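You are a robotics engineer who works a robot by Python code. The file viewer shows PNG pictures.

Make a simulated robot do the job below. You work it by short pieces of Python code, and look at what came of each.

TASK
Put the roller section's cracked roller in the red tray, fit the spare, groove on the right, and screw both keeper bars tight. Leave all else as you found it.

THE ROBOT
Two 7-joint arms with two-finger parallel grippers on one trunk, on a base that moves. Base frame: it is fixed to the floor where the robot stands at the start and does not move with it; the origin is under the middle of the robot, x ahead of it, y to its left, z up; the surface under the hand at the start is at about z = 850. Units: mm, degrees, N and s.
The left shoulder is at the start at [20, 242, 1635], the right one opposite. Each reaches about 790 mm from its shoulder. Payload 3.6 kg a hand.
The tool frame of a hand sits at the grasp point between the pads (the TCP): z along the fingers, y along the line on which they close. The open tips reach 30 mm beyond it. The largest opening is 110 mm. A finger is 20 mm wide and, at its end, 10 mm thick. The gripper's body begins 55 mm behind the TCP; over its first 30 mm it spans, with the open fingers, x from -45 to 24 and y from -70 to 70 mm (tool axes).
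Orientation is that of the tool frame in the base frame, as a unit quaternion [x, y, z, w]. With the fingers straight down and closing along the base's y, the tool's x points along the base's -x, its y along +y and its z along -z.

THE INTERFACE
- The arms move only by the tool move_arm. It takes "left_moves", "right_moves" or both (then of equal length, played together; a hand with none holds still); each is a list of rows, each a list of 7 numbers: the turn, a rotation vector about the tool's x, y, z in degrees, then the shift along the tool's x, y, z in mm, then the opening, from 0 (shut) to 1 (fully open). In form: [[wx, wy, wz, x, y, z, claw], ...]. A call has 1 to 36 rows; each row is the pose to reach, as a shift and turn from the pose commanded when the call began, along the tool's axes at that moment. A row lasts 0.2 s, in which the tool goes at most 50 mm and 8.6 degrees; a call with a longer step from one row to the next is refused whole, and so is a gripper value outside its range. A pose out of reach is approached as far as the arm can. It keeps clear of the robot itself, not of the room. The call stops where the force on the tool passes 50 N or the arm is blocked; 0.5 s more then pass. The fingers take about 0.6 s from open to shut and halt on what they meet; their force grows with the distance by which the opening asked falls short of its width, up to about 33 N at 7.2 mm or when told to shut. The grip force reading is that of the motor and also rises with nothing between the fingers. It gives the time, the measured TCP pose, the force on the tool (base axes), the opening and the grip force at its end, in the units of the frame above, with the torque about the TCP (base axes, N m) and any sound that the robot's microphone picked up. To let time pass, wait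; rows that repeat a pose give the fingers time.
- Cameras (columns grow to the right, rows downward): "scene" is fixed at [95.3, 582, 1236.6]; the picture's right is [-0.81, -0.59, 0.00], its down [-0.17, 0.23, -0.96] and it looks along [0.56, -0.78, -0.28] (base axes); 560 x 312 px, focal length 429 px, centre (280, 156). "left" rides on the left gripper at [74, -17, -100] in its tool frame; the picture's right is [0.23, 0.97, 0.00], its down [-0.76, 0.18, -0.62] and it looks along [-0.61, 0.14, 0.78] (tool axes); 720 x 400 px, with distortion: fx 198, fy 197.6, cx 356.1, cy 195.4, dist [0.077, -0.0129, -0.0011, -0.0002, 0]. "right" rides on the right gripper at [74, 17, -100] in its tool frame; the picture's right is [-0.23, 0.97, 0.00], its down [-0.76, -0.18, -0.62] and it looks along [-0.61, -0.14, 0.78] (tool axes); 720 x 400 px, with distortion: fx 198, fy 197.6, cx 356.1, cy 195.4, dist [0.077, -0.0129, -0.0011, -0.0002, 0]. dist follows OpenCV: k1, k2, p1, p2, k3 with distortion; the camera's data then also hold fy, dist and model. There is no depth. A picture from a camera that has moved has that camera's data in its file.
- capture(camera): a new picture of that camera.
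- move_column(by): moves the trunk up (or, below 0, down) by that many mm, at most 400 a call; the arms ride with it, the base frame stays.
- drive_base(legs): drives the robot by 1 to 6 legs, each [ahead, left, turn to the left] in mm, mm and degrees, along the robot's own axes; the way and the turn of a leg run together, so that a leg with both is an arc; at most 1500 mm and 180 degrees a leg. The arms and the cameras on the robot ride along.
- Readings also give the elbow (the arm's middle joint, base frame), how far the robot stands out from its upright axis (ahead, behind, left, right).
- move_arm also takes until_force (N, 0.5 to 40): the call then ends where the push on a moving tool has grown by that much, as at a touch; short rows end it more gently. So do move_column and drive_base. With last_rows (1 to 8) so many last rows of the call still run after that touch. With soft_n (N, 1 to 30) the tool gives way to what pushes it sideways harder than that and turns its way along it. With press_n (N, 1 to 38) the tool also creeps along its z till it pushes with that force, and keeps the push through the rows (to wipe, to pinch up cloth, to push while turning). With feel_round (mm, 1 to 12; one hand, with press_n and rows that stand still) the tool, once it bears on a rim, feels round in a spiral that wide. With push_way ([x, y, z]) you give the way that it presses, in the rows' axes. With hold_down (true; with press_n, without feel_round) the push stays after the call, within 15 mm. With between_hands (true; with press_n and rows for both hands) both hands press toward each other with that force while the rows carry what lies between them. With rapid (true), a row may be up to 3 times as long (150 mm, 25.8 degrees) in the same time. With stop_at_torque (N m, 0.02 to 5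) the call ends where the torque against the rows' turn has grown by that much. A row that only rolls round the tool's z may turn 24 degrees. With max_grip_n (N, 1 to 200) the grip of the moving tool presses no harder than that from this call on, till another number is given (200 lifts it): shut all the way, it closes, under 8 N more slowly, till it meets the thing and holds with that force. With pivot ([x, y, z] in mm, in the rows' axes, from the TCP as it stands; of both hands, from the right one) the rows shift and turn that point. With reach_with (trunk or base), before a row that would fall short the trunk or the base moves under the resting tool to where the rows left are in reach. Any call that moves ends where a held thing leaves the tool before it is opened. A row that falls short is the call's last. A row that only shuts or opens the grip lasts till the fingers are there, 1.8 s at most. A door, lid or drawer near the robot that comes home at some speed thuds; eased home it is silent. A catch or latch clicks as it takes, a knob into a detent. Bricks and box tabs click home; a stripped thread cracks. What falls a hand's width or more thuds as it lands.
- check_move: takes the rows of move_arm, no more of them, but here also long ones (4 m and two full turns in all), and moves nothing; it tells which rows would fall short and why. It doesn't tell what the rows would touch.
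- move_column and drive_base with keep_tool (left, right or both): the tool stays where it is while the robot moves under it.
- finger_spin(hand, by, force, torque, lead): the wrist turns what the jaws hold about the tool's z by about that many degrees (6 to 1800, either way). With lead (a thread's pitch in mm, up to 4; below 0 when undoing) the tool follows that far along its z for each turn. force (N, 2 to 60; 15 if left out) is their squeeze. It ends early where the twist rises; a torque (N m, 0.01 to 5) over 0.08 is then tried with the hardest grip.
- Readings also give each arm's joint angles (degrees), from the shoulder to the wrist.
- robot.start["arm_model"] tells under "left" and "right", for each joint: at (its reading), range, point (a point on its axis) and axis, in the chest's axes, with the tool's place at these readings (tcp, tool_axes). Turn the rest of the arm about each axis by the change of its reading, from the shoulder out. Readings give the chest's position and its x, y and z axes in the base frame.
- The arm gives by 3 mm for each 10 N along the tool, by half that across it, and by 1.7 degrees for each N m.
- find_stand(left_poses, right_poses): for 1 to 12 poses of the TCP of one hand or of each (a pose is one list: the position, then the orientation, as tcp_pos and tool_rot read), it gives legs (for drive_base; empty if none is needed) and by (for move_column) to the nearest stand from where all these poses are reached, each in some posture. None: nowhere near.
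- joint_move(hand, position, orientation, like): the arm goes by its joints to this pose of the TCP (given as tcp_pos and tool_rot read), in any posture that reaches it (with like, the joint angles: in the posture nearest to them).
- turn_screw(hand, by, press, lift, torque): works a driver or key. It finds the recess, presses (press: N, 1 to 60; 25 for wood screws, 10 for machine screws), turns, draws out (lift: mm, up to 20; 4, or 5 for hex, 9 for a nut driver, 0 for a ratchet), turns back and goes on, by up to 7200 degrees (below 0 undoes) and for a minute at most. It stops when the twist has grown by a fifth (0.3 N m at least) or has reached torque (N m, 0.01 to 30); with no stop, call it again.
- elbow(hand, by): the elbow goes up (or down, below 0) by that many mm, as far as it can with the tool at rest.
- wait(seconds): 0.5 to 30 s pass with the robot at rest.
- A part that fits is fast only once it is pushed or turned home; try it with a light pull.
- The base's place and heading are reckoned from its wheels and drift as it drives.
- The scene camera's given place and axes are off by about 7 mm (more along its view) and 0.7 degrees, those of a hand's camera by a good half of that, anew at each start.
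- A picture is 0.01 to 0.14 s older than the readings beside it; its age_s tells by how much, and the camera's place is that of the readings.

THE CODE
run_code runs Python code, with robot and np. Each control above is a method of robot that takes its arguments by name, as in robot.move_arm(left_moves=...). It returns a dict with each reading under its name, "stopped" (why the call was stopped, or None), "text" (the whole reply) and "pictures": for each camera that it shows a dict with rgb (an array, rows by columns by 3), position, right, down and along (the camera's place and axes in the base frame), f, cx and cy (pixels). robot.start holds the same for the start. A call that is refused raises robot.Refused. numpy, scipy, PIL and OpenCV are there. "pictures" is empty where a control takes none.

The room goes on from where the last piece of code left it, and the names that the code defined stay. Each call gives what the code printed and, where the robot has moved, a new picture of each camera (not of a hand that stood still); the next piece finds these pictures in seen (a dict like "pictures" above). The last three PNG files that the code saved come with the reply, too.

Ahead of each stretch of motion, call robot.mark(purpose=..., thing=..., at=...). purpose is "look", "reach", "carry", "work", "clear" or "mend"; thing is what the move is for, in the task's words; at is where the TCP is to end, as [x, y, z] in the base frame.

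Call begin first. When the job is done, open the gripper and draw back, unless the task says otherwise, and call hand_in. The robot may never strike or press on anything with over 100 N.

Request:
begin()

```text
The code runs in /workdir/runs/start0.
time: 0.0
left_tcp_pos: [384.9, 146.6, 1154.9]
left_tool_rot: [0.0, 1.0, 0.0, 0.001]
left_wrist_force: [-0.2, -0.4, 0.4]
left_torque: [0.03, 0.01, -0.01]
left_grip_width: 109.9
left_grasp_force: 0.1
left_joint angles: [9.8, -5.3, -11.3, 87.1, 38.3, -121.1, 53.2]
left_elbow: [100.6, 208.7, 1335.0]
right_tcp_pos: [355.6, -206.4, 1099.7]
right_tool_rot: [0.001, 1.0, 0.0, 0.0]
right_wrist_force: [-0.4, 1.7, 0.4]
right_torque: [-0.01, 0.02, 0.02]
right_grip_width: 109.7
right_grasp_force: 0.0
right_joint angles: [4.1, 1.4, -8.0, 85.0, 36.4, -107.9, 42.4]
right_elbow: [72.0, -244.6, 1327.2]
trunk travel left (down, up): [-748.0, 15.0]
robot x, y, heading: [-2.0, -1.0, -0.0]
stands out: [444.0, 270.0, 300.0, 298.0]
chest position: [0.3, 0.1, 1634.4]
chest axes: [[1.0, 0.0, 0.0001], [0.0, 1.0, 0.0], [-0.0001, 0.0, 1.0]]
at 0 s; pictures: scene, right, left
```

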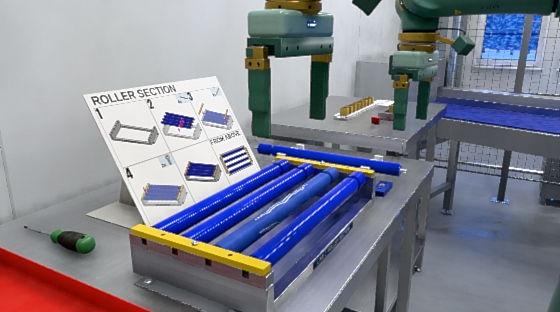

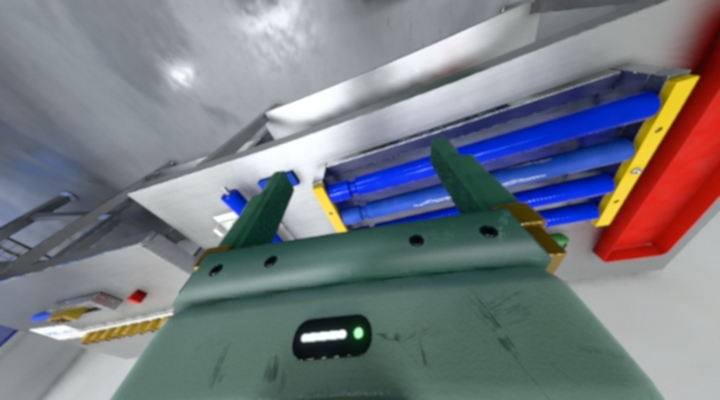

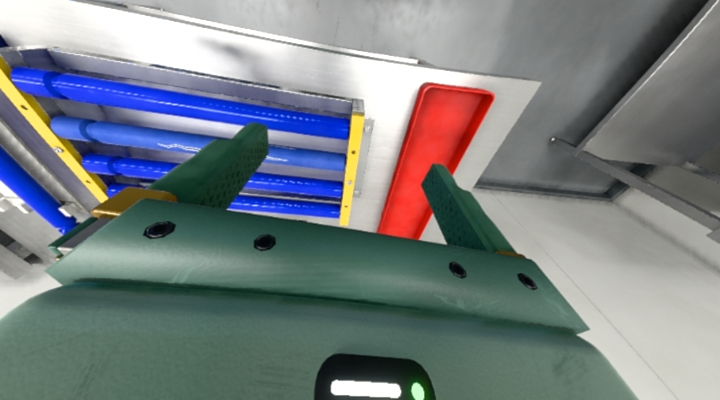

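```python
from PIL import Image
import cv2, json
print(robot.start.keys())
P=robot.start['pictures']
for k,v in P.items():
    print(k,{a:(b if a!='rgb' else b.shape) for a,b in v.items()})
print(robot.start['arm_model'])
def up(rgb,name,box=None,s=3):
    im=Image.fromarray(np.asarray(rgb).astype(np.uint8))
    if box: im=im.crop(box)
    im=im.resize((int(im.width*s),int(im.height*s)),Image.LANCZOS); im.save(name)
up(P['scene']['rgb'],'a.png',None,3)
up(P['scene']['rgb'],'b.png',(80,70,270,230),7)
```

```text
dict_keys(['stopped', 'text', 'time', 'left_tcp_pos', 'left_tool_rot', 'left_wrist_force', 'left_torque', 'left_grip_width', 'left_grasp_force', 'left_joint angles', 'left_elbow', 'right_tcp_pos', 'right_tool_rot', 'right_wrist_force', 'right_torque', 'right_grip_width', 'right_grasp_force', 'right_joint angles', 'right_elbow', 'trunk travel left (down, up)', 'robot x, y, heading', 'stands out', 'chest position', 'chest axes', 'pictures', 'arm_model'])
scene {'position': array([  95.3,  582. , 1236.6]), 'right': array([-0.8106, -0.5856,  0.    ]), 'down': array([-0.1661,  0.2299, -0.9589]), 'along': array([ 0.5615, -0.7773, -0.2836]), 'f': 428.6, 'cx': 280.0, 'cy': 156.0, 'age_s': 0.032, 'rgb': (312, 560, 3)}
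right {'position': array([ 283.2, -190.1, 1200.1]), 'right': array([2.283e-01, 9.736e-01, 3.000e-04]), 'down': array([ 0.762 , -0.1788,  0.6224]), 'along': array([ 0.606 , -0.1418, -0.7827]), 'f': 198.0, 'cx': 356.1, 'cy': 195.4, 'fy': 197.6, 'dist': array([ 0.077 , -0.0129, -0.0011, -0.0002,  0.    ]), 'model': 'radial', 'age_s': 0.042, 'rgb': (400, 720, 3)}
left {'position': array([ 310.2,  129.6, 1254.4]), 'right': array([-0.2272,  0.9738,  0.0016]), 'down': array([0.7623, 0.1768, 0.6227]), 'along': array([ 0.6061,  0.1428, -0.7825]), 'f': 198.0, 'cx': 356.1, 'cy': 195.4, 'fy': 197.6, 'dist': array([ 0.077 , -0.0129, -0.0011, -0.0002,  0.    ]), 'model': 'radial', 'age_s': 0.038, 'rgb': (400, 720, 3)}
{'left': {'at': [9.84, -5.35, -11.33, 87.12, 38.26, -121.09, 53.18], 'range': [[-66.0, 170.0], [-23.0, 147.0], [-147.0, 147.0], [2.0, 144.0], [-164.0, 164.0], [-164.0, 164.0], [-172.0, 172.0]], 'point': [[19.6, 173.7, 0.3], [19.6, 241.8, 0.3], [35.5, 233.0, -91.6], [100.8, 207.0, -300.4], [193.8, 186.1, -316.6], [383.8, 146.9, -289.9], [383.8, 146.9, -344.9]], 'axis': [[0.0, -1.0, 0.0], [0.9852, 0.0, 0.1712], [-0.1705, 0.0932, 0.9809], [-0.2092, -0.9762, 0.0564], [-0.9702, 0.2, -0.1365], [-0.6929, -0.5191, 0.5004], [0.0005, -0.0002, 1.0]], 'slides': [False, False, False, False, False, False, False], 'tcp': [383.7, 147.0, -479.9], 'tool_axes': [[-1.0, -0.0001, 0.0005], [-0.0001, 1.0, 0.0002], [-0.0005, 0.0002, -1.0]]}, 'right': {'at': [4.06, 1.36, -8.03, 84.99, 36.39, -107.86, 42.35], 'range': [[-66.0, 170.0], [-23.0, 147.0], [-147.0, 147.0], [2.0, 144.0], [-164.0, 164.0], [-164.0, 164.0], [-172.0, 172.0]], 'point': [[19.6, -173.6, 0.3], [19.6, -241.7, 0.3], [26.2, -243.9, -93.1], [70.5, -245.0, -308.9], [161.3, -233.5, -339.9], [355.3, -206.6, -343.9], [355.3, -206.6, -398.9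]], 'axis': [[0.0, -1.0, 0.0], [-0.9975, 0.0, -0.071], [0.071, -0.0238, -0.9972], [0.1376, -0.9899, 0.0335], [0.9904, 0.137, -0.0203], [0.5833, -0.64, -0.5002], [-0.0001, -0.0001, -1.0]], 'slides': [False, False, False, False, False, False, False], 'tcp': [355.3, -206.6, -533.9], 'tool_axes': [[-1.0, 0.0, 0.0001], [0.0, 1.0, -0.0001], [-0.0001, -0.0001, -1.0]]}}
at 0 s; pictures: a.png, b.png
```

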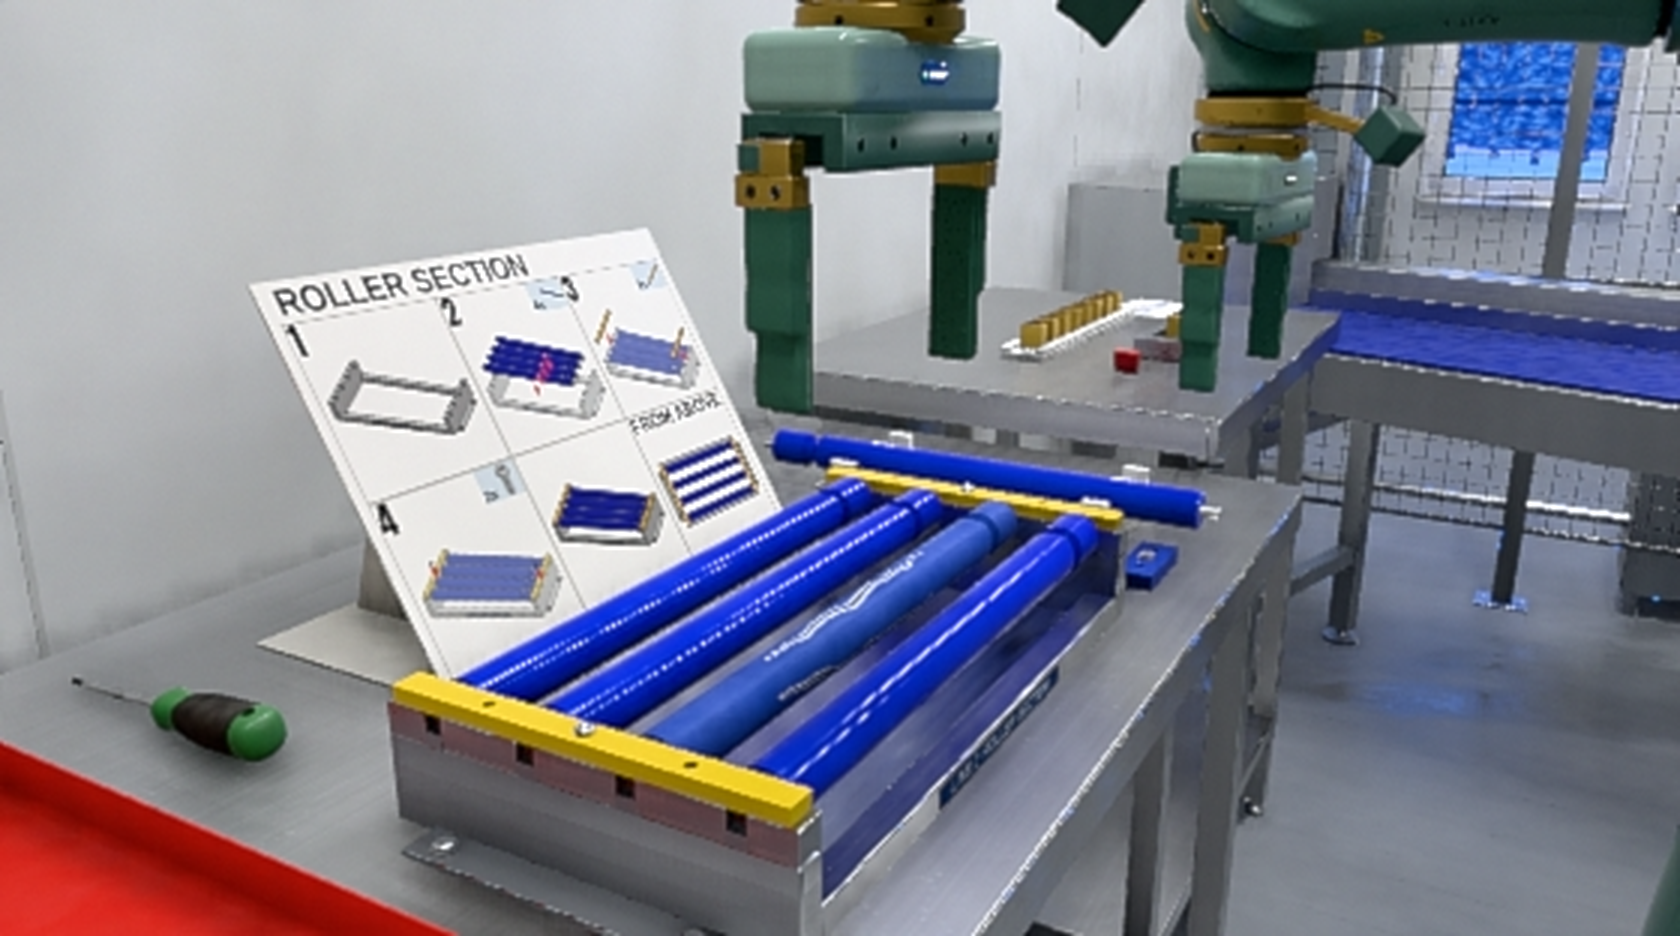

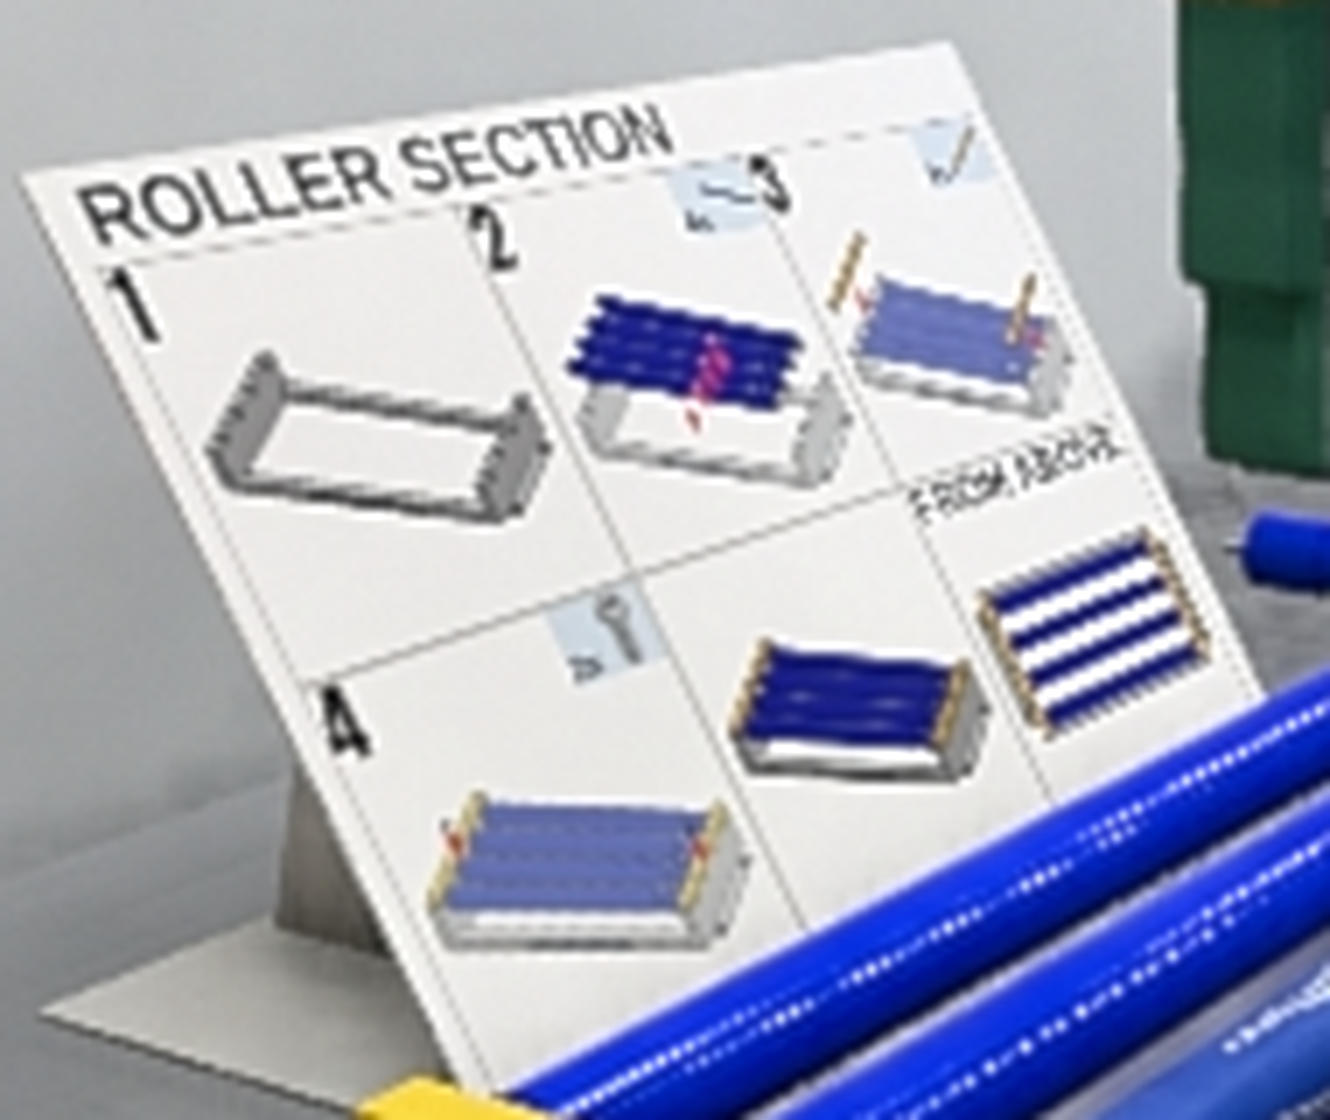

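```python
up(P['left']['rgb'],'a.png',(0,0,560,280),3)
up(P['right']['rgb'],'b.png',(160,30,720,280),3)
up(P['scene']['rgb'],'c.png',(240,130,440,220),8)
```

```text
at 0 s; pictures: a.png, b.png, c.png
```

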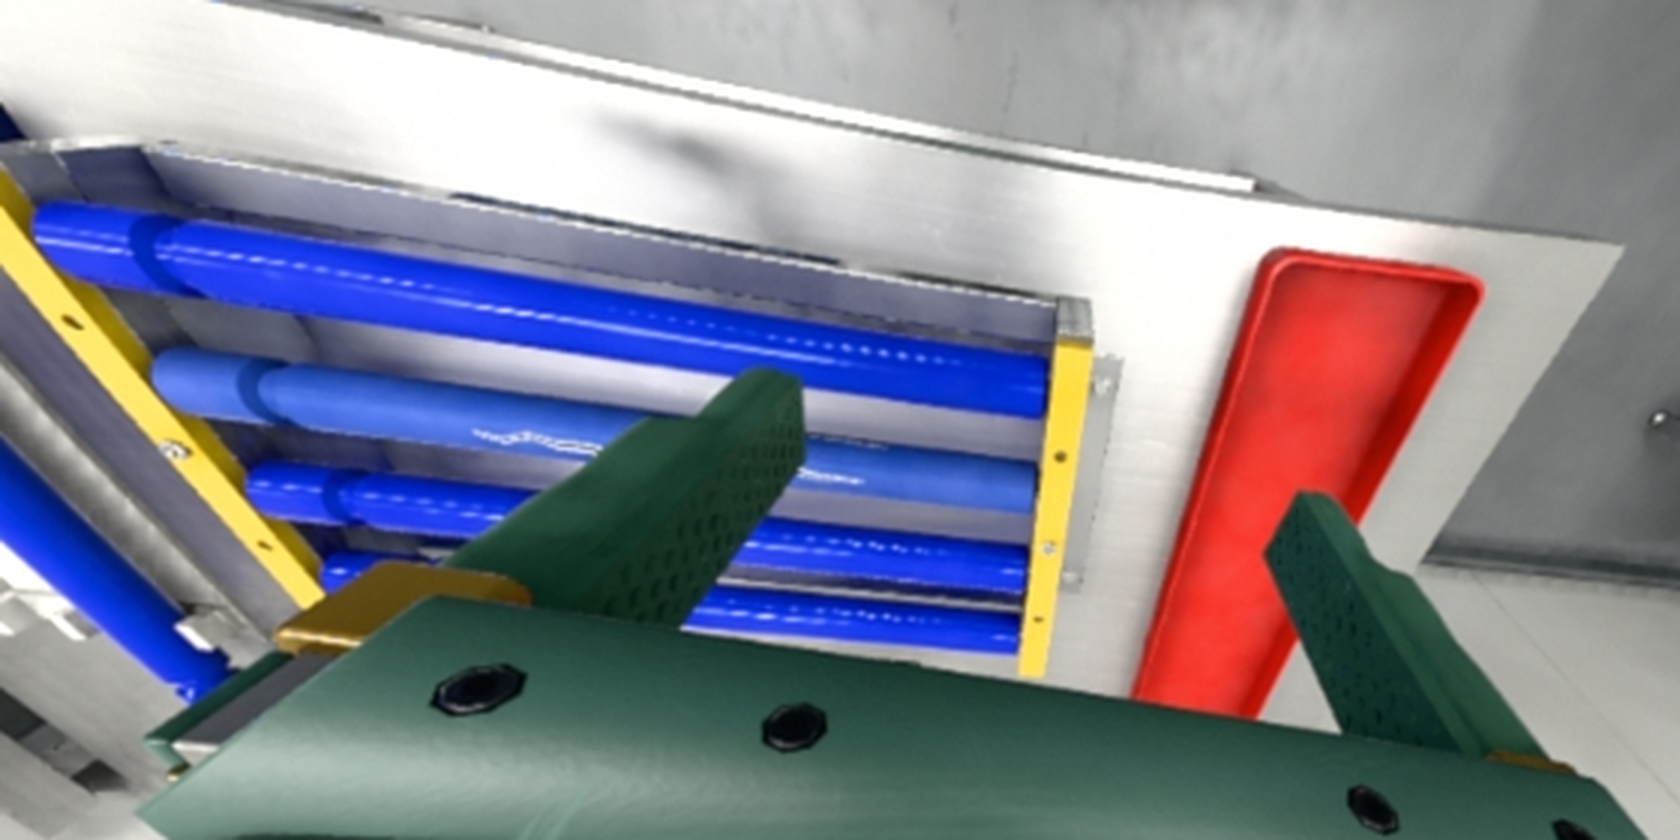

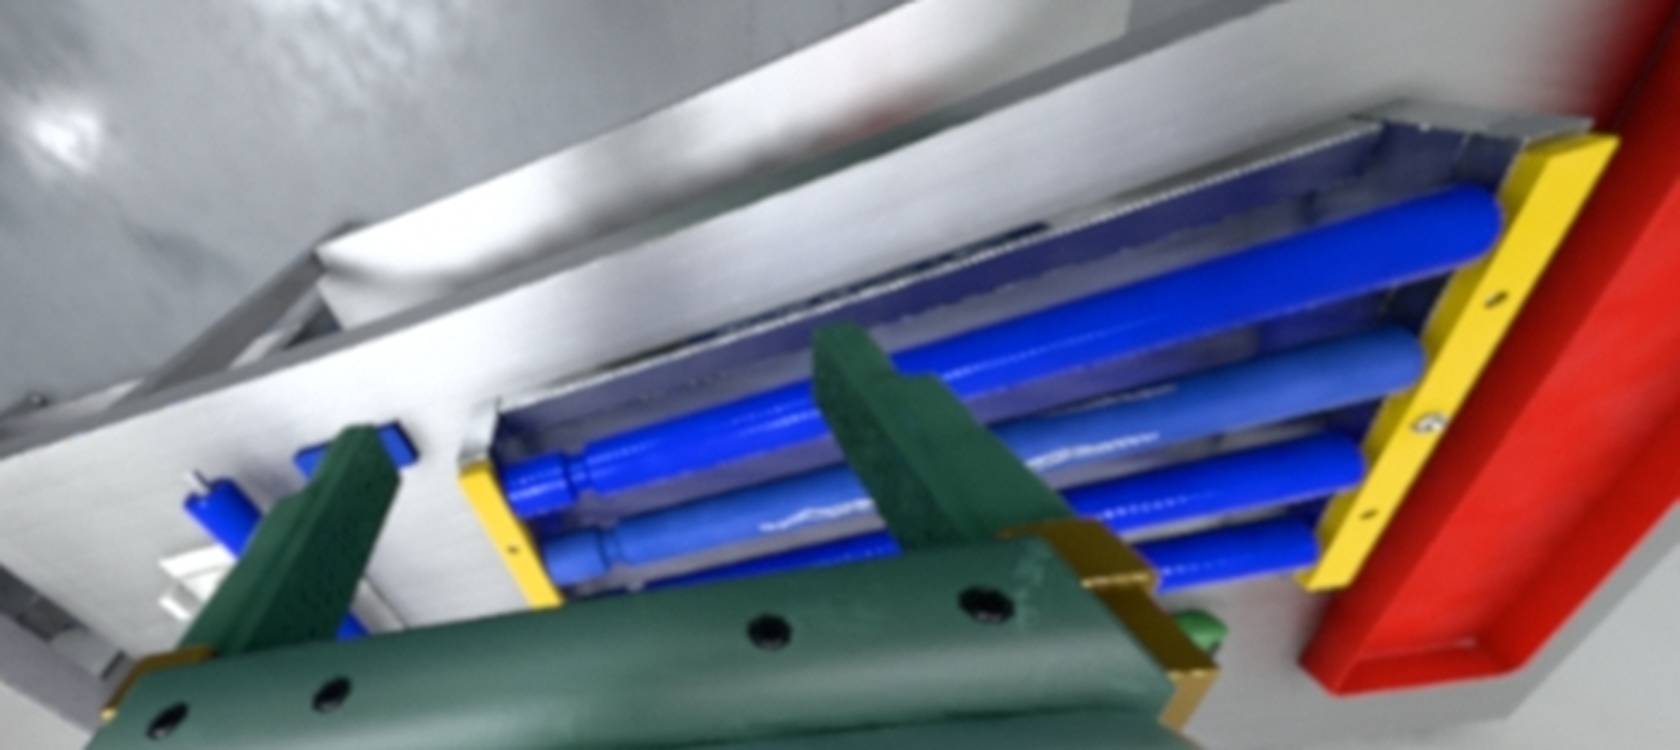

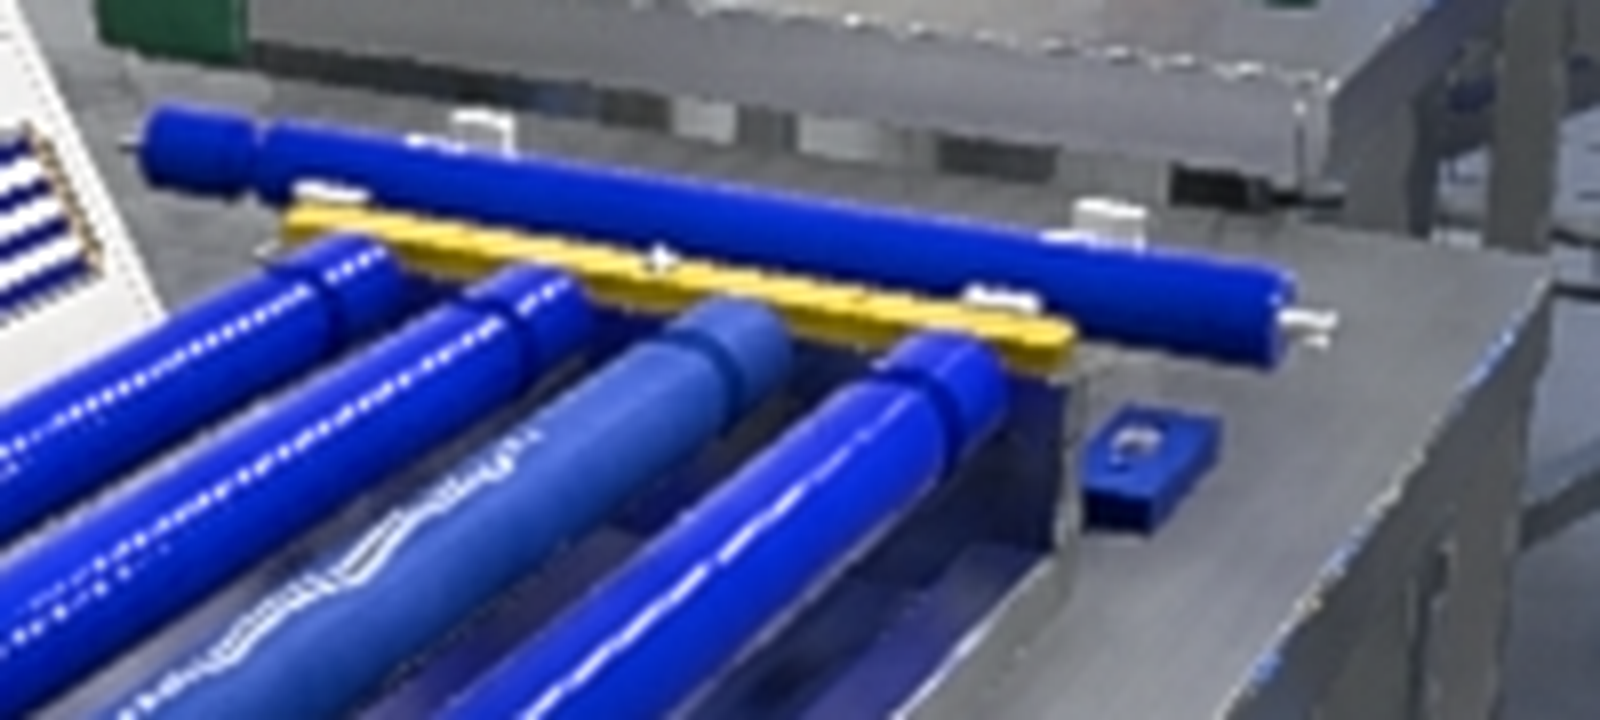

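```python
from scipy.spatial.transform import Rotation as Rot, Slerp
np.set_printoptions(precision=2,suppress=True,linewidth=160)
def Kd(c):
    K=np.array([[c['f'],0,c['cx']],[0,c.get('fy',c['f']),c['cy']],[0,0,1.]])
    return K,np.array(c.get('dist',np.zeros(5)),float)
def Rc(c): return np.array([c['right'],c['down'],c['along']],float)
def ray(c,u,v):
    K,d=Kd(c)
    p=cv2.undistortPointsIter(np.array([[[u,v]]],float),K,d,None,None,(cv2.TERM_CRITERIA_COUNT|cv2.TERM_CRITERIA_EPS,100,1e-9))[0,0]
    r=Rc(c).T@np.array([p[0],p[1],1.]); return np.array(c['position'],float),r/np.linalg.norm(r)
def onz(c,u,v,z):
    o,r=ray(c,u,v); return o+r*(z-o[2])/r[2]
def proj(c,X):
    X=np.atleast_2d(np.array(X,float)); K,d=Kd(c)
    q=(X-np.array(c['position']))@Rc(c).T
    x=q[:,0]/q[:,2];y=q[:,1]/q[:,2];r2=x*x+y*y
    k=1+d[0]*r2+d[1]*r2**2+d[4]*r2**3
    xd=x*k+2*d[2]*x*y+d[3]*(r2+2*x*x); yd=y*k+d[2]*(r2+2*y*y)+2*d[3]*x*y
    o=np.stack([K[0,0]*xd+K[0,2],K[1,1]*yd+K[1,2]],1)
    o[(q[:,2]<=0)|(r2>5.5)]=-1e4
    return o
def tri(obs):
    A=np.zeros((3,3));b=np.zeros(3);rs=[]
    for c,u,v in obs:
        o,r=ray(c,u,v);M=np.eye(3)-np.outer(r,r);A+=M;b+=M@o;rs.append((o,M))
    X=np.linalg.solve(A,b)
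    return X,np.array([np.linalg.norm(M@(X-o)) for o,M in rs])
def topdown(c,z,xr,yr,s=2,name=None,grid=50):
    xs=np.arange(xr[1],xr[0],-1/s);ys=np.arange(yr[1],yr[0],-1/s)
    Y,X=np.meshgrid(ys,xs)
    uv=proj(c,np.stack([X.ravel(),Y.ravel(),np.full(X.size,z)],1)).astype(np.float32)
    im=cv2.remap(np.asarray(c['rgb']).astype(np.uint8),uv[:,0].reshape(X.shape),uv[:,1].reshape(X.shape),cv2.INTER_CUBIC)
    im=np.ascontiguousarray(im)
    if grid:
        ov=im.copy()
        for x in range(int(np.ceil(xr[0]/grid)*grid),int(xr[1]),grid):
            r=int(round((xr[1]-x)*s));cv2.line(ov,(0,r),(im.shape[1],r),(0,255,255),1)
        for y in range(int(np.ceil(yr[0]/grid)*grid),int(yr[1]),grid):
            r=int(round((yr[1]-y)*s));cv2.line(ov,(r,0),(r,im.shape[0]),(0,255,255),1)
        im=cv2.addWeighted(ov,0.35,im,0.65,0)
        for x in range(int(np.ceil(xr[0]/grid)*grid),int(xr[1]),grid):
            r=int(round((xr[1]-x)*s));cv2.putText(im,str(x),(2,r-2),0,0.45,(255,0,255),1)
        for y in range(int(np.ceil(yr[0]/grid)*grid),int(yr[1]),grid):
            r=int(round((yr[1]-y)*s));cv2.putText(im,str(y),(r+2,12),0,0.45,(255,0,255),1)
    if name: Image.fromarray(im).save(name)
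    return im
S0,L0,R0=P['scene'],P['left'],P['right']
def f3(u,v,x0=0,y0=0,s=3): return (x0+(u+.5)/s-.5,y0+(v+.5)/s-.5)
print('left screw',tri([(S0,*f3(585,728)),(L0,*f3(1048,548)),(R0,*f3(1428,423,160,30))]))
print('left hole near',tri([(S0,*f3(691,765)),(L0,*f3(1060,457)),(R0,*f3(1495,299,160,30))]))
print('left hole far',tri([(S0,*f3(488,704)),(L0,*f3(1038,620)),(R0,*f3(1368,514,160,30))]))
print('right screw',tri([(S0,*f3(967,487)),(L0,*f3(173,451))]))
print('right hole near',tri([(S0,*f3(855,298,240,130,8)),(L0,*f3(72,322)),(R0,*f3(513,549,160,30))]))
print('spare near tip',tri([(S0,*f3(1335,322,240,130,8)),(R0,*f3(190,475,160,30))]))
print('driver butt',onz(S0,*f3(280,735),868),'tip',onz(S0,*f3(75,681),860))
topdown(L0,850,(150,800),(-600,700),1.2,'a.png')
topdown(R0,850,(150,800),(-600,700),1.2,'b.png')
topdown(S0,850,(150,900),(-600,700),1.2,'c.png')
```

```text
left screw (array([544.83, 174.27, 922.38]), array([5.38, 8.16, 3.68]))
left hole near (array([478.59, 167.27, 920.47]), array([5.29, 8.34, 4.  ]))
left hole far (array([611.78, 181.79, 919.39]), array([5.23, 7.8 , 3.71]))
right screw (array([ 604.75, -324.27,  913.72]), array([11.71, 11.71]))
right hole near (array([ 521.34, -296.3 ,  929.45]), array([12.9 , 14.2 ,  1.57]))
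spare near tip (array([ 458.25, -501.25,  874.89]), array([1.35, 1.35]))
driver butt [768.92 219.31 868.  ] tip [962.42 249.03 860.  ]
at 0 s; pictures: a.png, b.png, c.png
```

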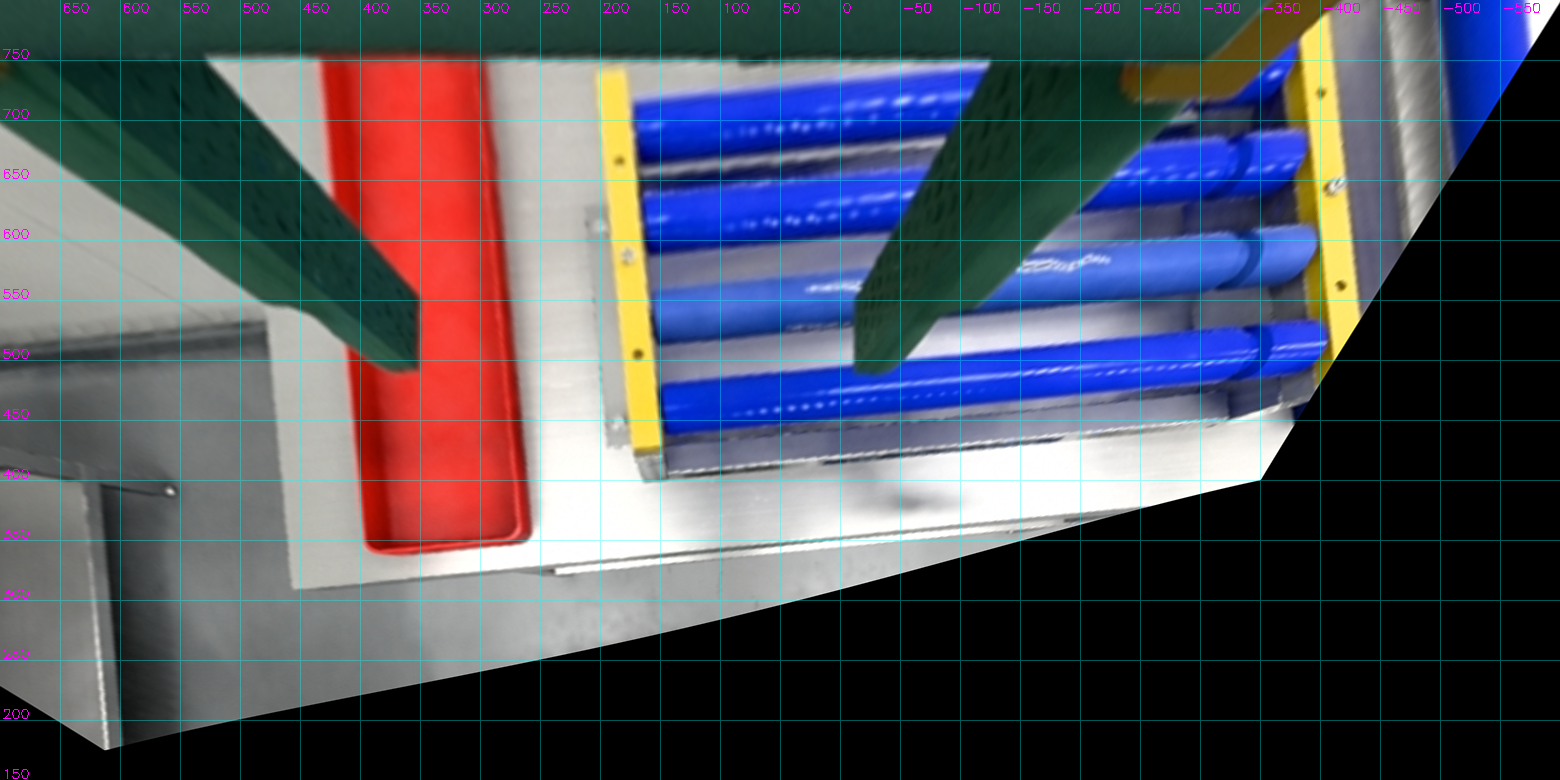

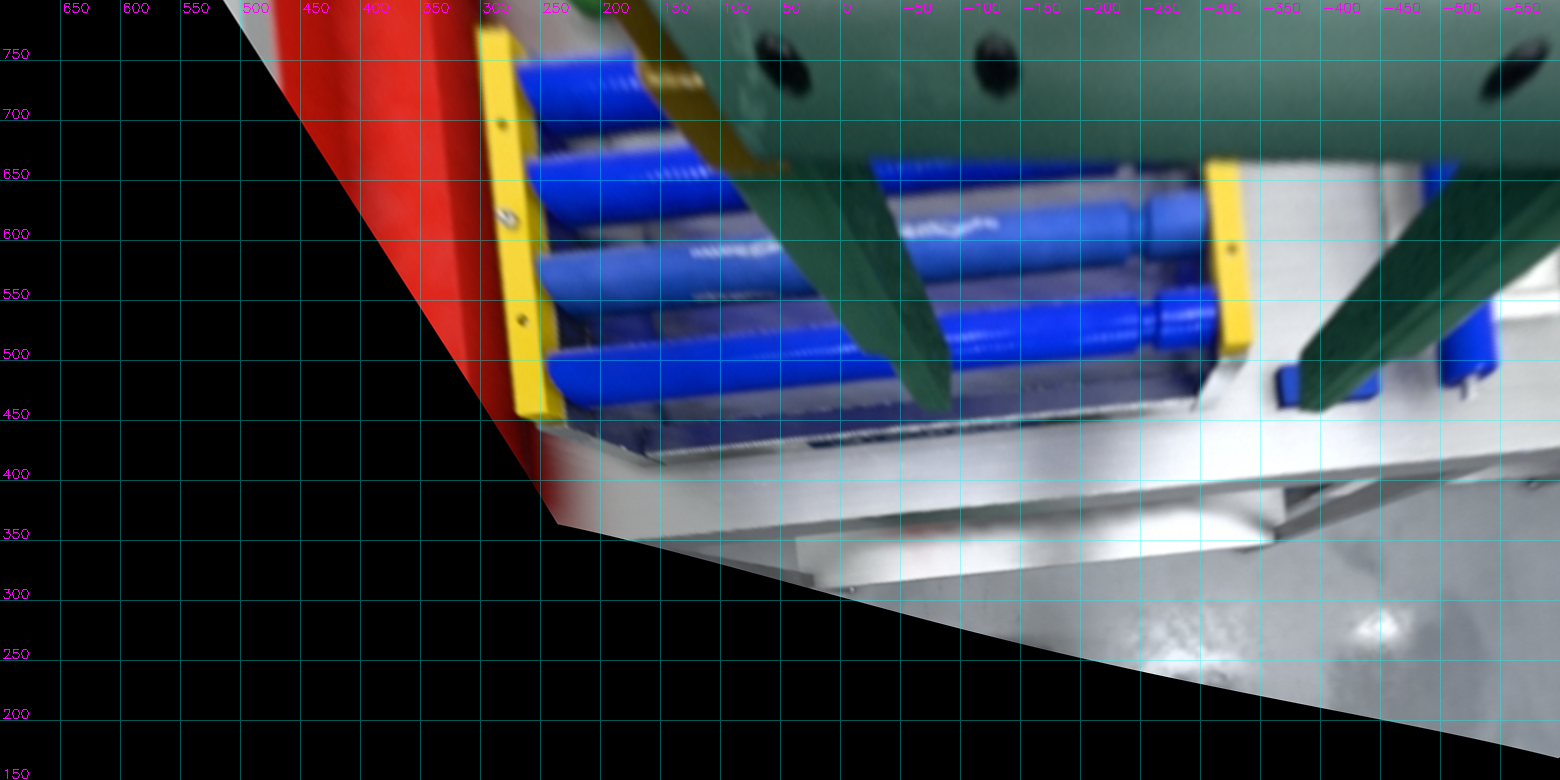

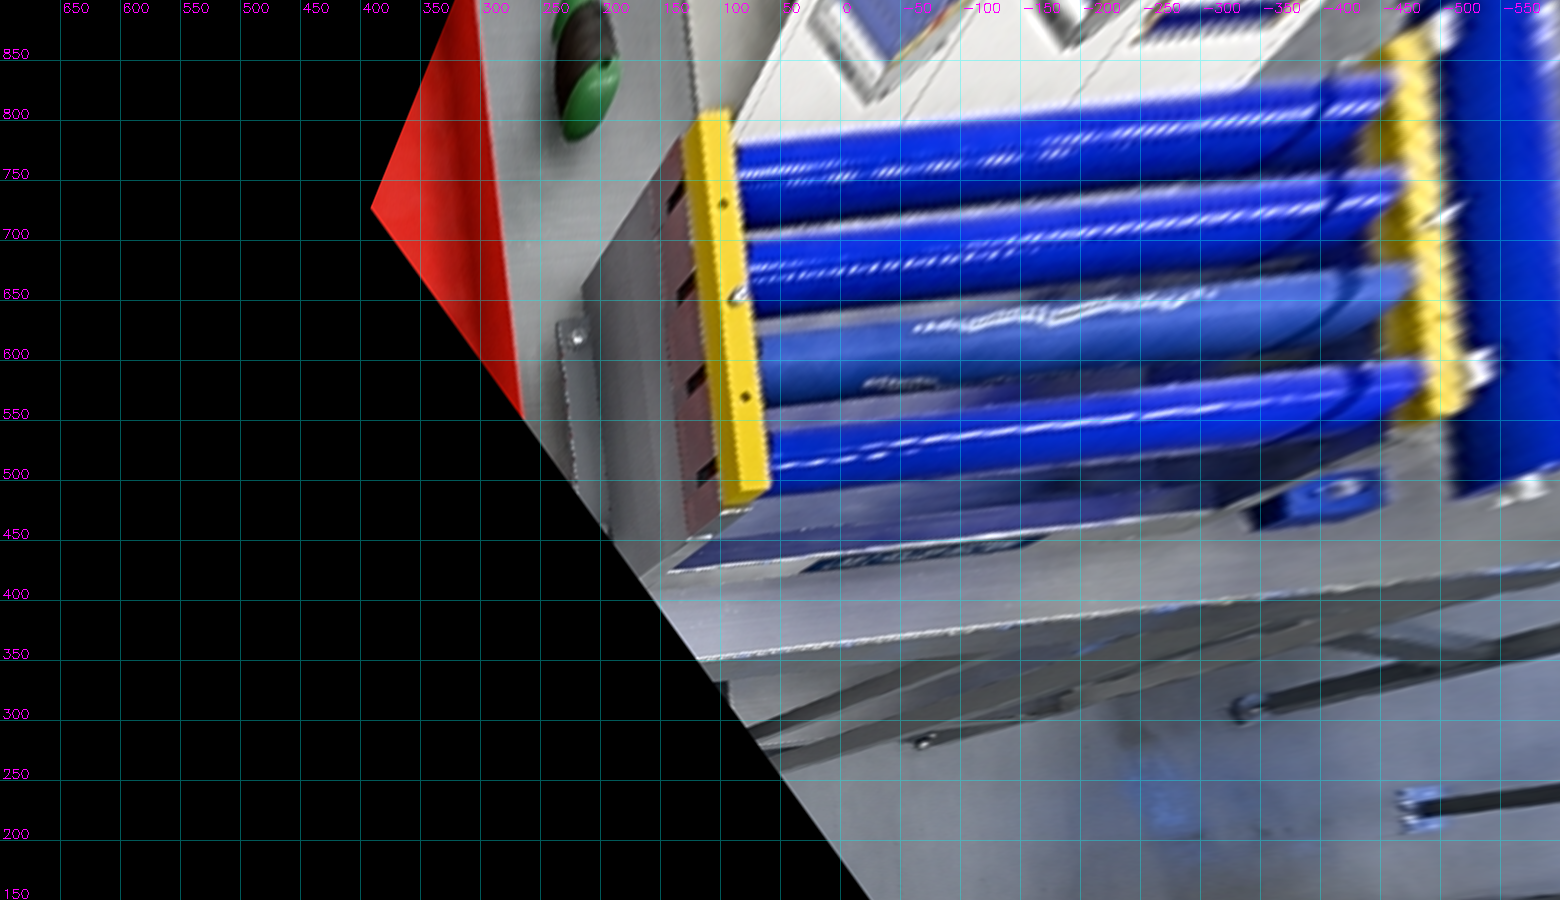

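```python
def Rdown(yaw=0,pitch=0,roll=0):
    # yaw about base z; pitch>0 tips the fingers toward the yawed +x; roll>0 tips them toward yawed +y
    return Rot.from_euler('z',yaw,degrees=True)*Rot.from_euler('x',roll,degrees=True)*Rot.from_euler('y',-pitch,degrees=True)*Rot.from_quat([0,1,0,0])
def pose(p,R): return [float(a) for a in p]+[float(a) for a in R.as_quat()]
def fs(**k):
    try:
        r=robot.find_stand(**k); print(r['text'])
    except robot.Refused as e: print('refused',e)
fs(left_poses=[pose([840,230,882],Rdown(8))])
fs(left_poses=[pose([840,230,882],Rdown(8,25))])
fs(left_poses=[pose([840,230,882],Rdown(8,25))],right_poses=[pose([545,174,1100],Rdown(6)),pose([595,-290,1100],Rdown(6))])
fs(left_poses=[pose([545,174,940],Rdown(6)),pose([595,-290,940],Rdown(6)),pose([610,350,890],Rdown(6)),pose([690,-480,890],Rdown(6))])
fs(left_poses=[pose([545,174,940],Rdown(6)),pose([595,-290,940],Rdown(6)),pose([610,350,890],Rdown(6)),pose([690,-480,890],Rdown(6,0,-35))])
fs(left_poses=[pose([545,174,940],Rdown(6)),pose([610,350,890],Rdown(6))],right_poses=[pose([595,-290,940],Rdown(6)),pose([690,-480,890],Rdown(6))])
up(S0['rgb'],'a.png',(330,130,560,312),6)
up(S0['rgb'],'b.png',(10,205,110,270),14)
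up(S0['rgb'],'c.png',(120,215,290,312),9)
```

```text
legs: [[75.0, 0.0, 0.0], [0.0, 0.0, -30.0]]
by: -700.0
legs: [[75.0, -75.0, 0.0], [0.0, 0.0, -15.0]]
by: -700.0
legs: [[75.0, 75.0, 0.0]]
by: -600.0
legs: [[150.0, -300.0, 0.0], [0.0, 0.0, -15.0]]
by: -600.0
legs: [[75.0, -150.0, 0.0], [0.0, 0.0, -30.0]]
by: -700.0
legs: [[75.0, -150.0, 0.0]]
by: -700.0
at 0 s; pictures: scene, a.png, b.png, c.png
```

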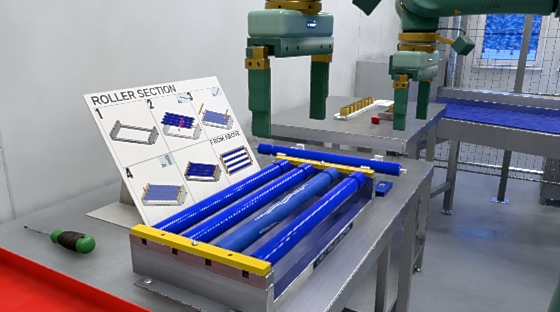

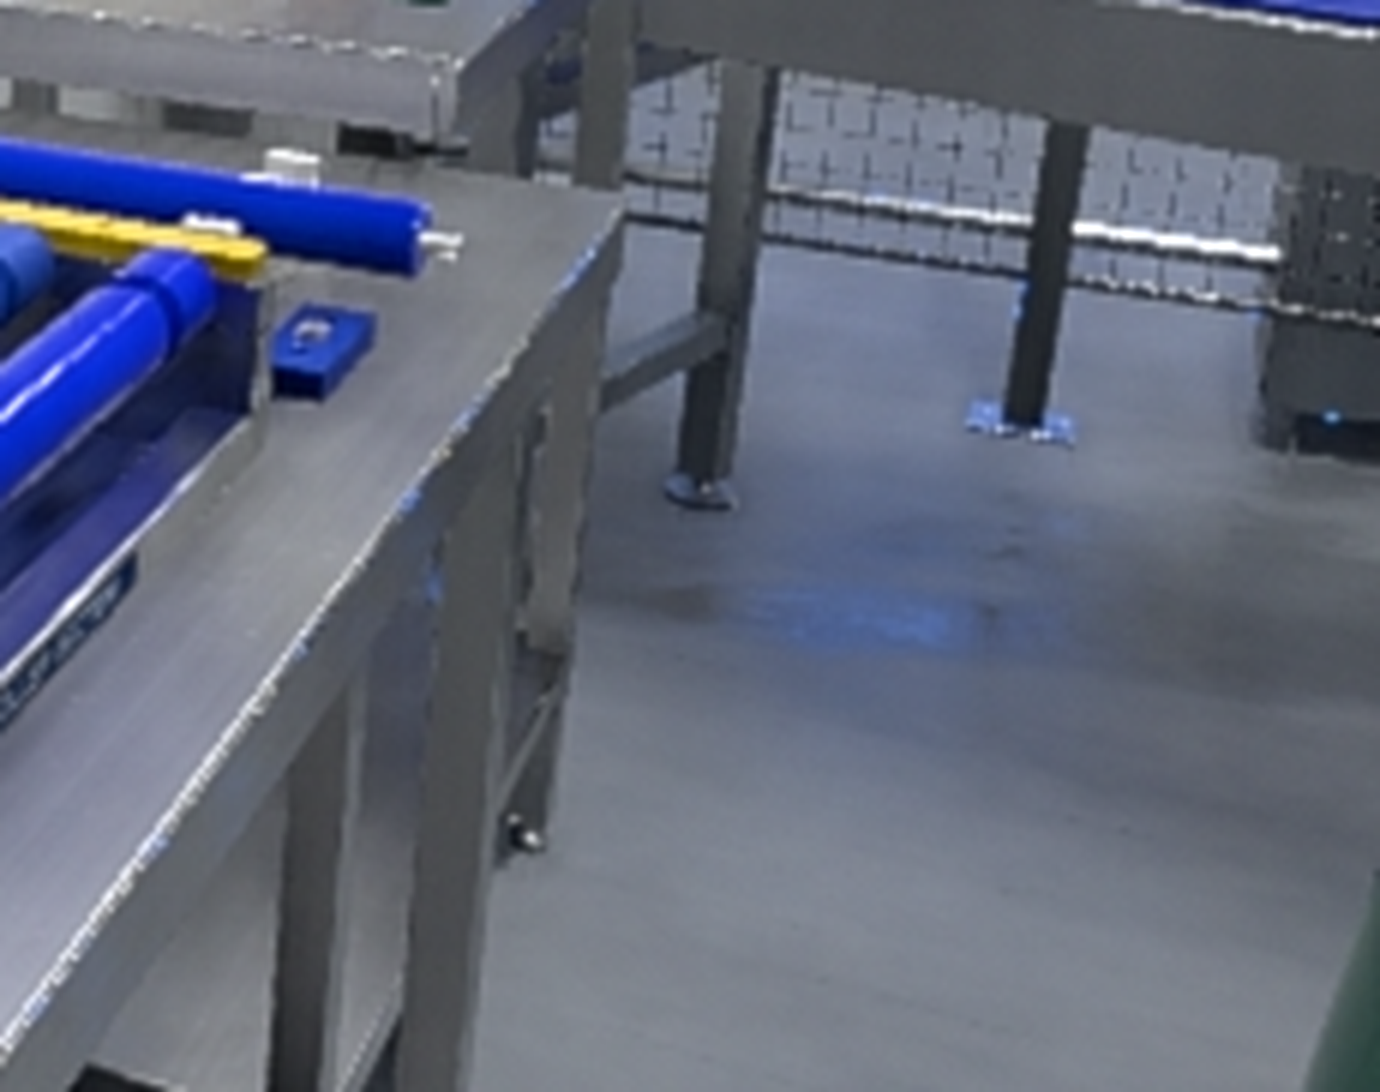

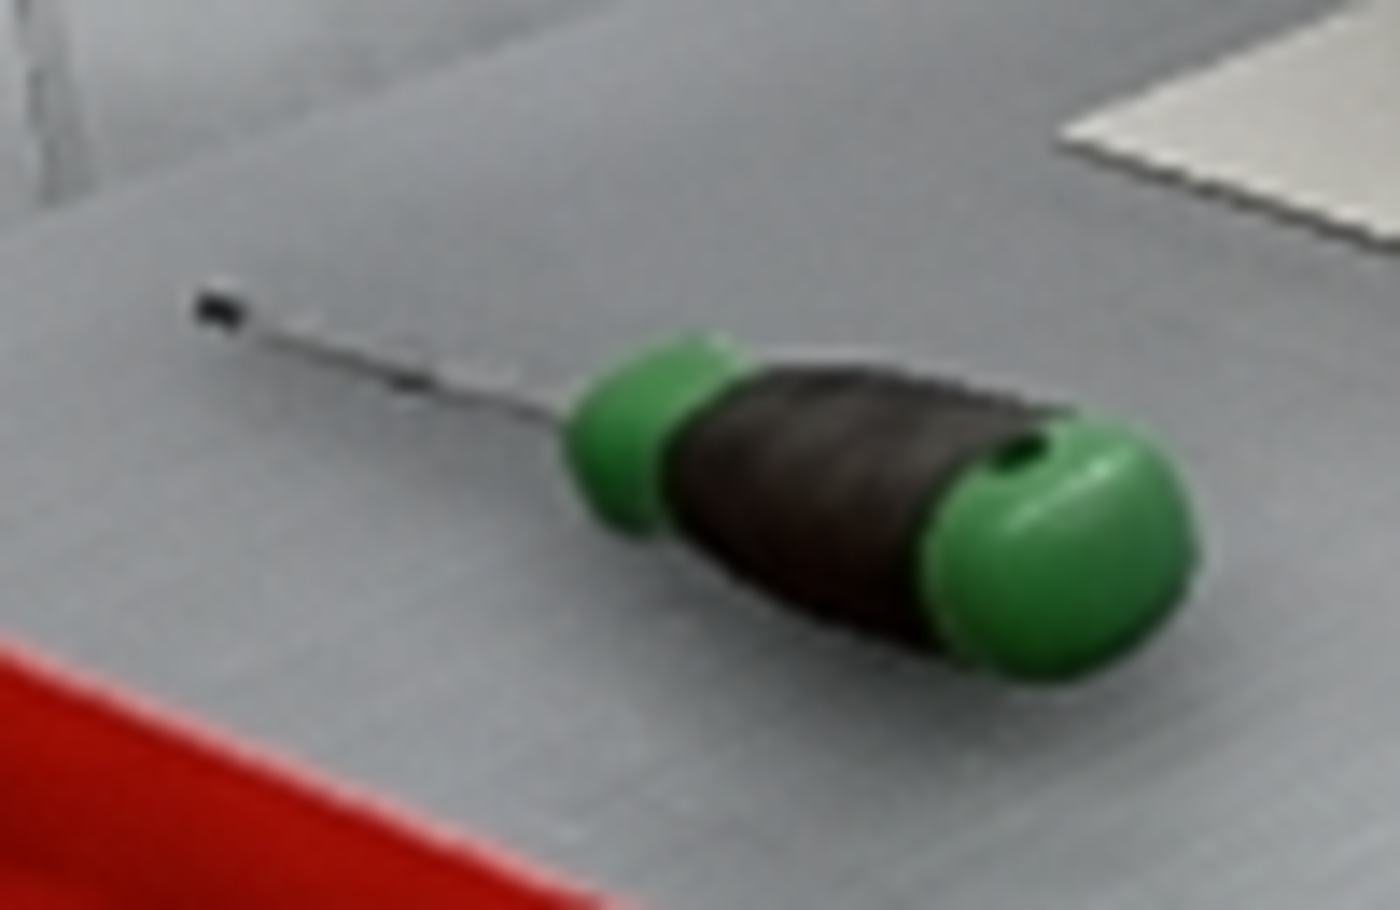

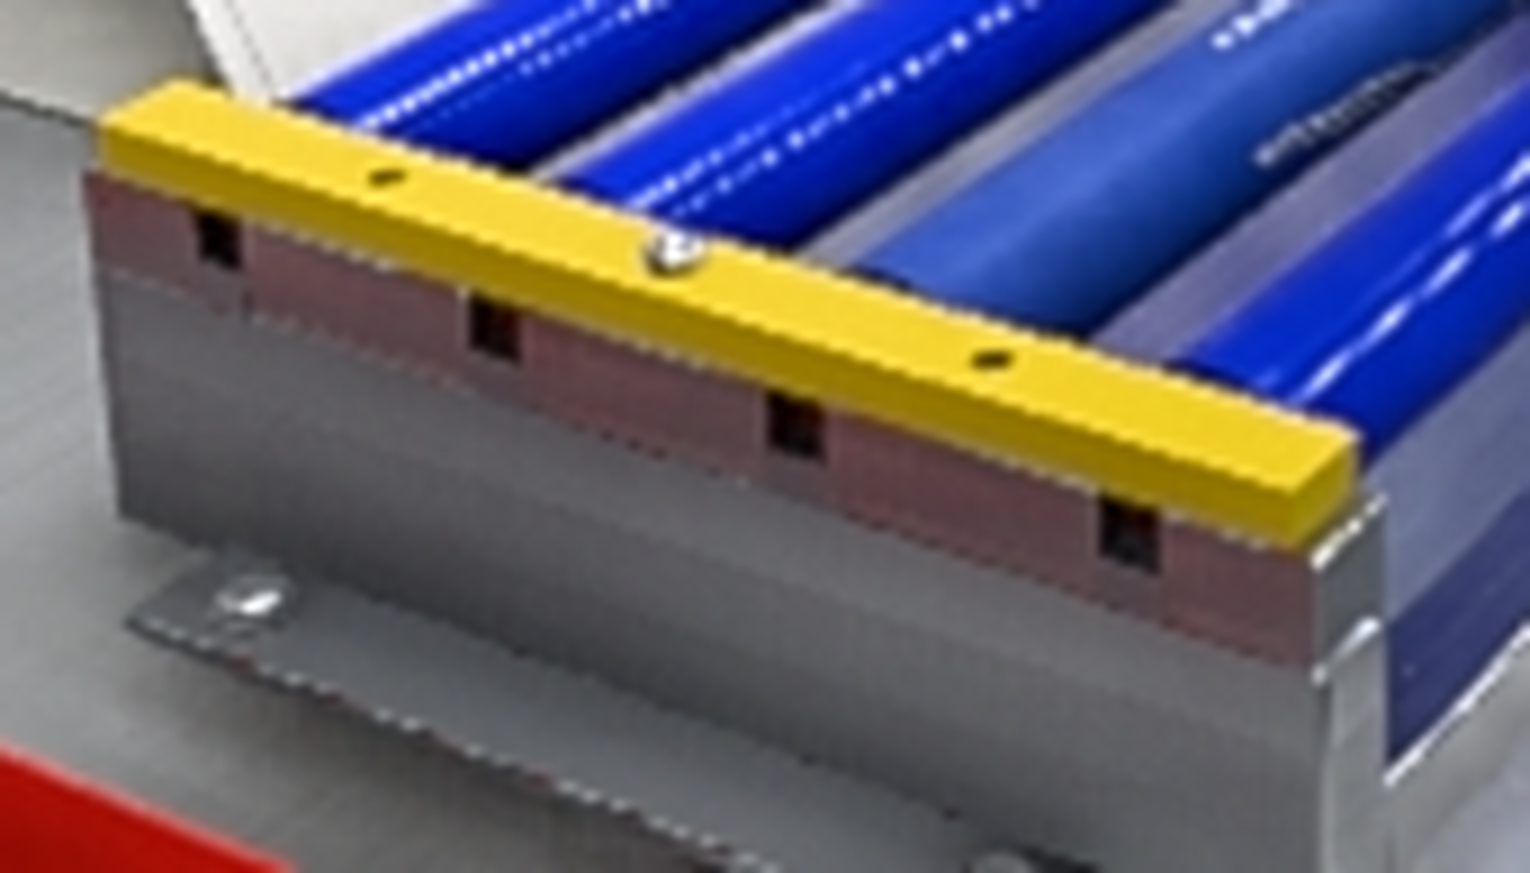

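```python
import time
def q(**k):
    try:
        r=robot.find_stand(**k); return r.get('legs'),r.get('by')
    except robot.Refused as e: return 'ref',str(e)
t=time.time()
for z in (900,1100,1250):
    for x in (500,560,600,640,680,720,760,800):
        print(z,x,q(left_poses=[pose([x,242,z],Rdown(0))]))
print(time.time()-t)
```

```text
900 500 ([], -400.0)
900 560 ([], -500.0)
900 600 ([], -600.0)
900 640 ([[75.0, 0.0, 0.0]], -500.0)
900 680 ([[75.0, 0.0, 0.0]], -600.0)
900 720 ([[75.0, 0.0, 0.0], [0.0, 0.0, -15.0]], -600.0)
900 760 ([[75.0, 0.0, 0.0], [0.0, 0.0, -30.0]], -600.0)
900 800 ([[75.0, 75.0, 0.0], [0.0, 0.0, -30.0]], -600.0)
1100 500 ([[75.0, 0.0, 0.0]], -100.0)
1100 560 ([[75.0, 0.0, 0.0]], -200.0)
1100 600 ([[75.0, 0.0, 0.0]], -400.0)
1100 640 ([[75.0, 0.0, 0.0], [0.0, 0.0, -15.0]], -300.0)
1100 680 ([[75.0, 0.0, 0.0], [0.0, 0.0, -30.0]], -200.0)
1100 720 ([[75.0, 0.0, 0.0], [0.0, 0.0, -30.0]], -400.0)
1100 760 ([[75.0, 0.0, 0.0], [0.0, 0.0, -60.0]], -300.0)
1100 800 ([[75.0, 150.0, 0.0], [0.0, 0.0, -60.0]], -400.0)
1250 500 ([[75.0, 0.0, 0.0]], 0.0)
1250 560 ([[75.0, 0.0, 0.0]], -100.0)
1250 600 ([[75.0, 0.0, 0.0], [0.0, 0.0, -15.0]], 0.0)
1250 640 ([[75.0, 0.0, 0.0], [0.0, 0.0, -15.0]], -200.0)
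1250 680 ([[75.0, 0.0, 0.0], [0.0, 0.0, -30.0]], -100.0)
1250 720 ([[75.0, 75.0, 0.0], [0.0, 0.0, -60.0]], 0.0)
1250 760 ([[75.0, 75.0, 0.0], [0.0, 0.0, -60.0]], -100.0)
1250 800 ([[75.0, 75.0, 0.0], [0.0, 0.0, -60.0]], -200.0)
9.936991691589355
at 0 s; pictures: scene
```

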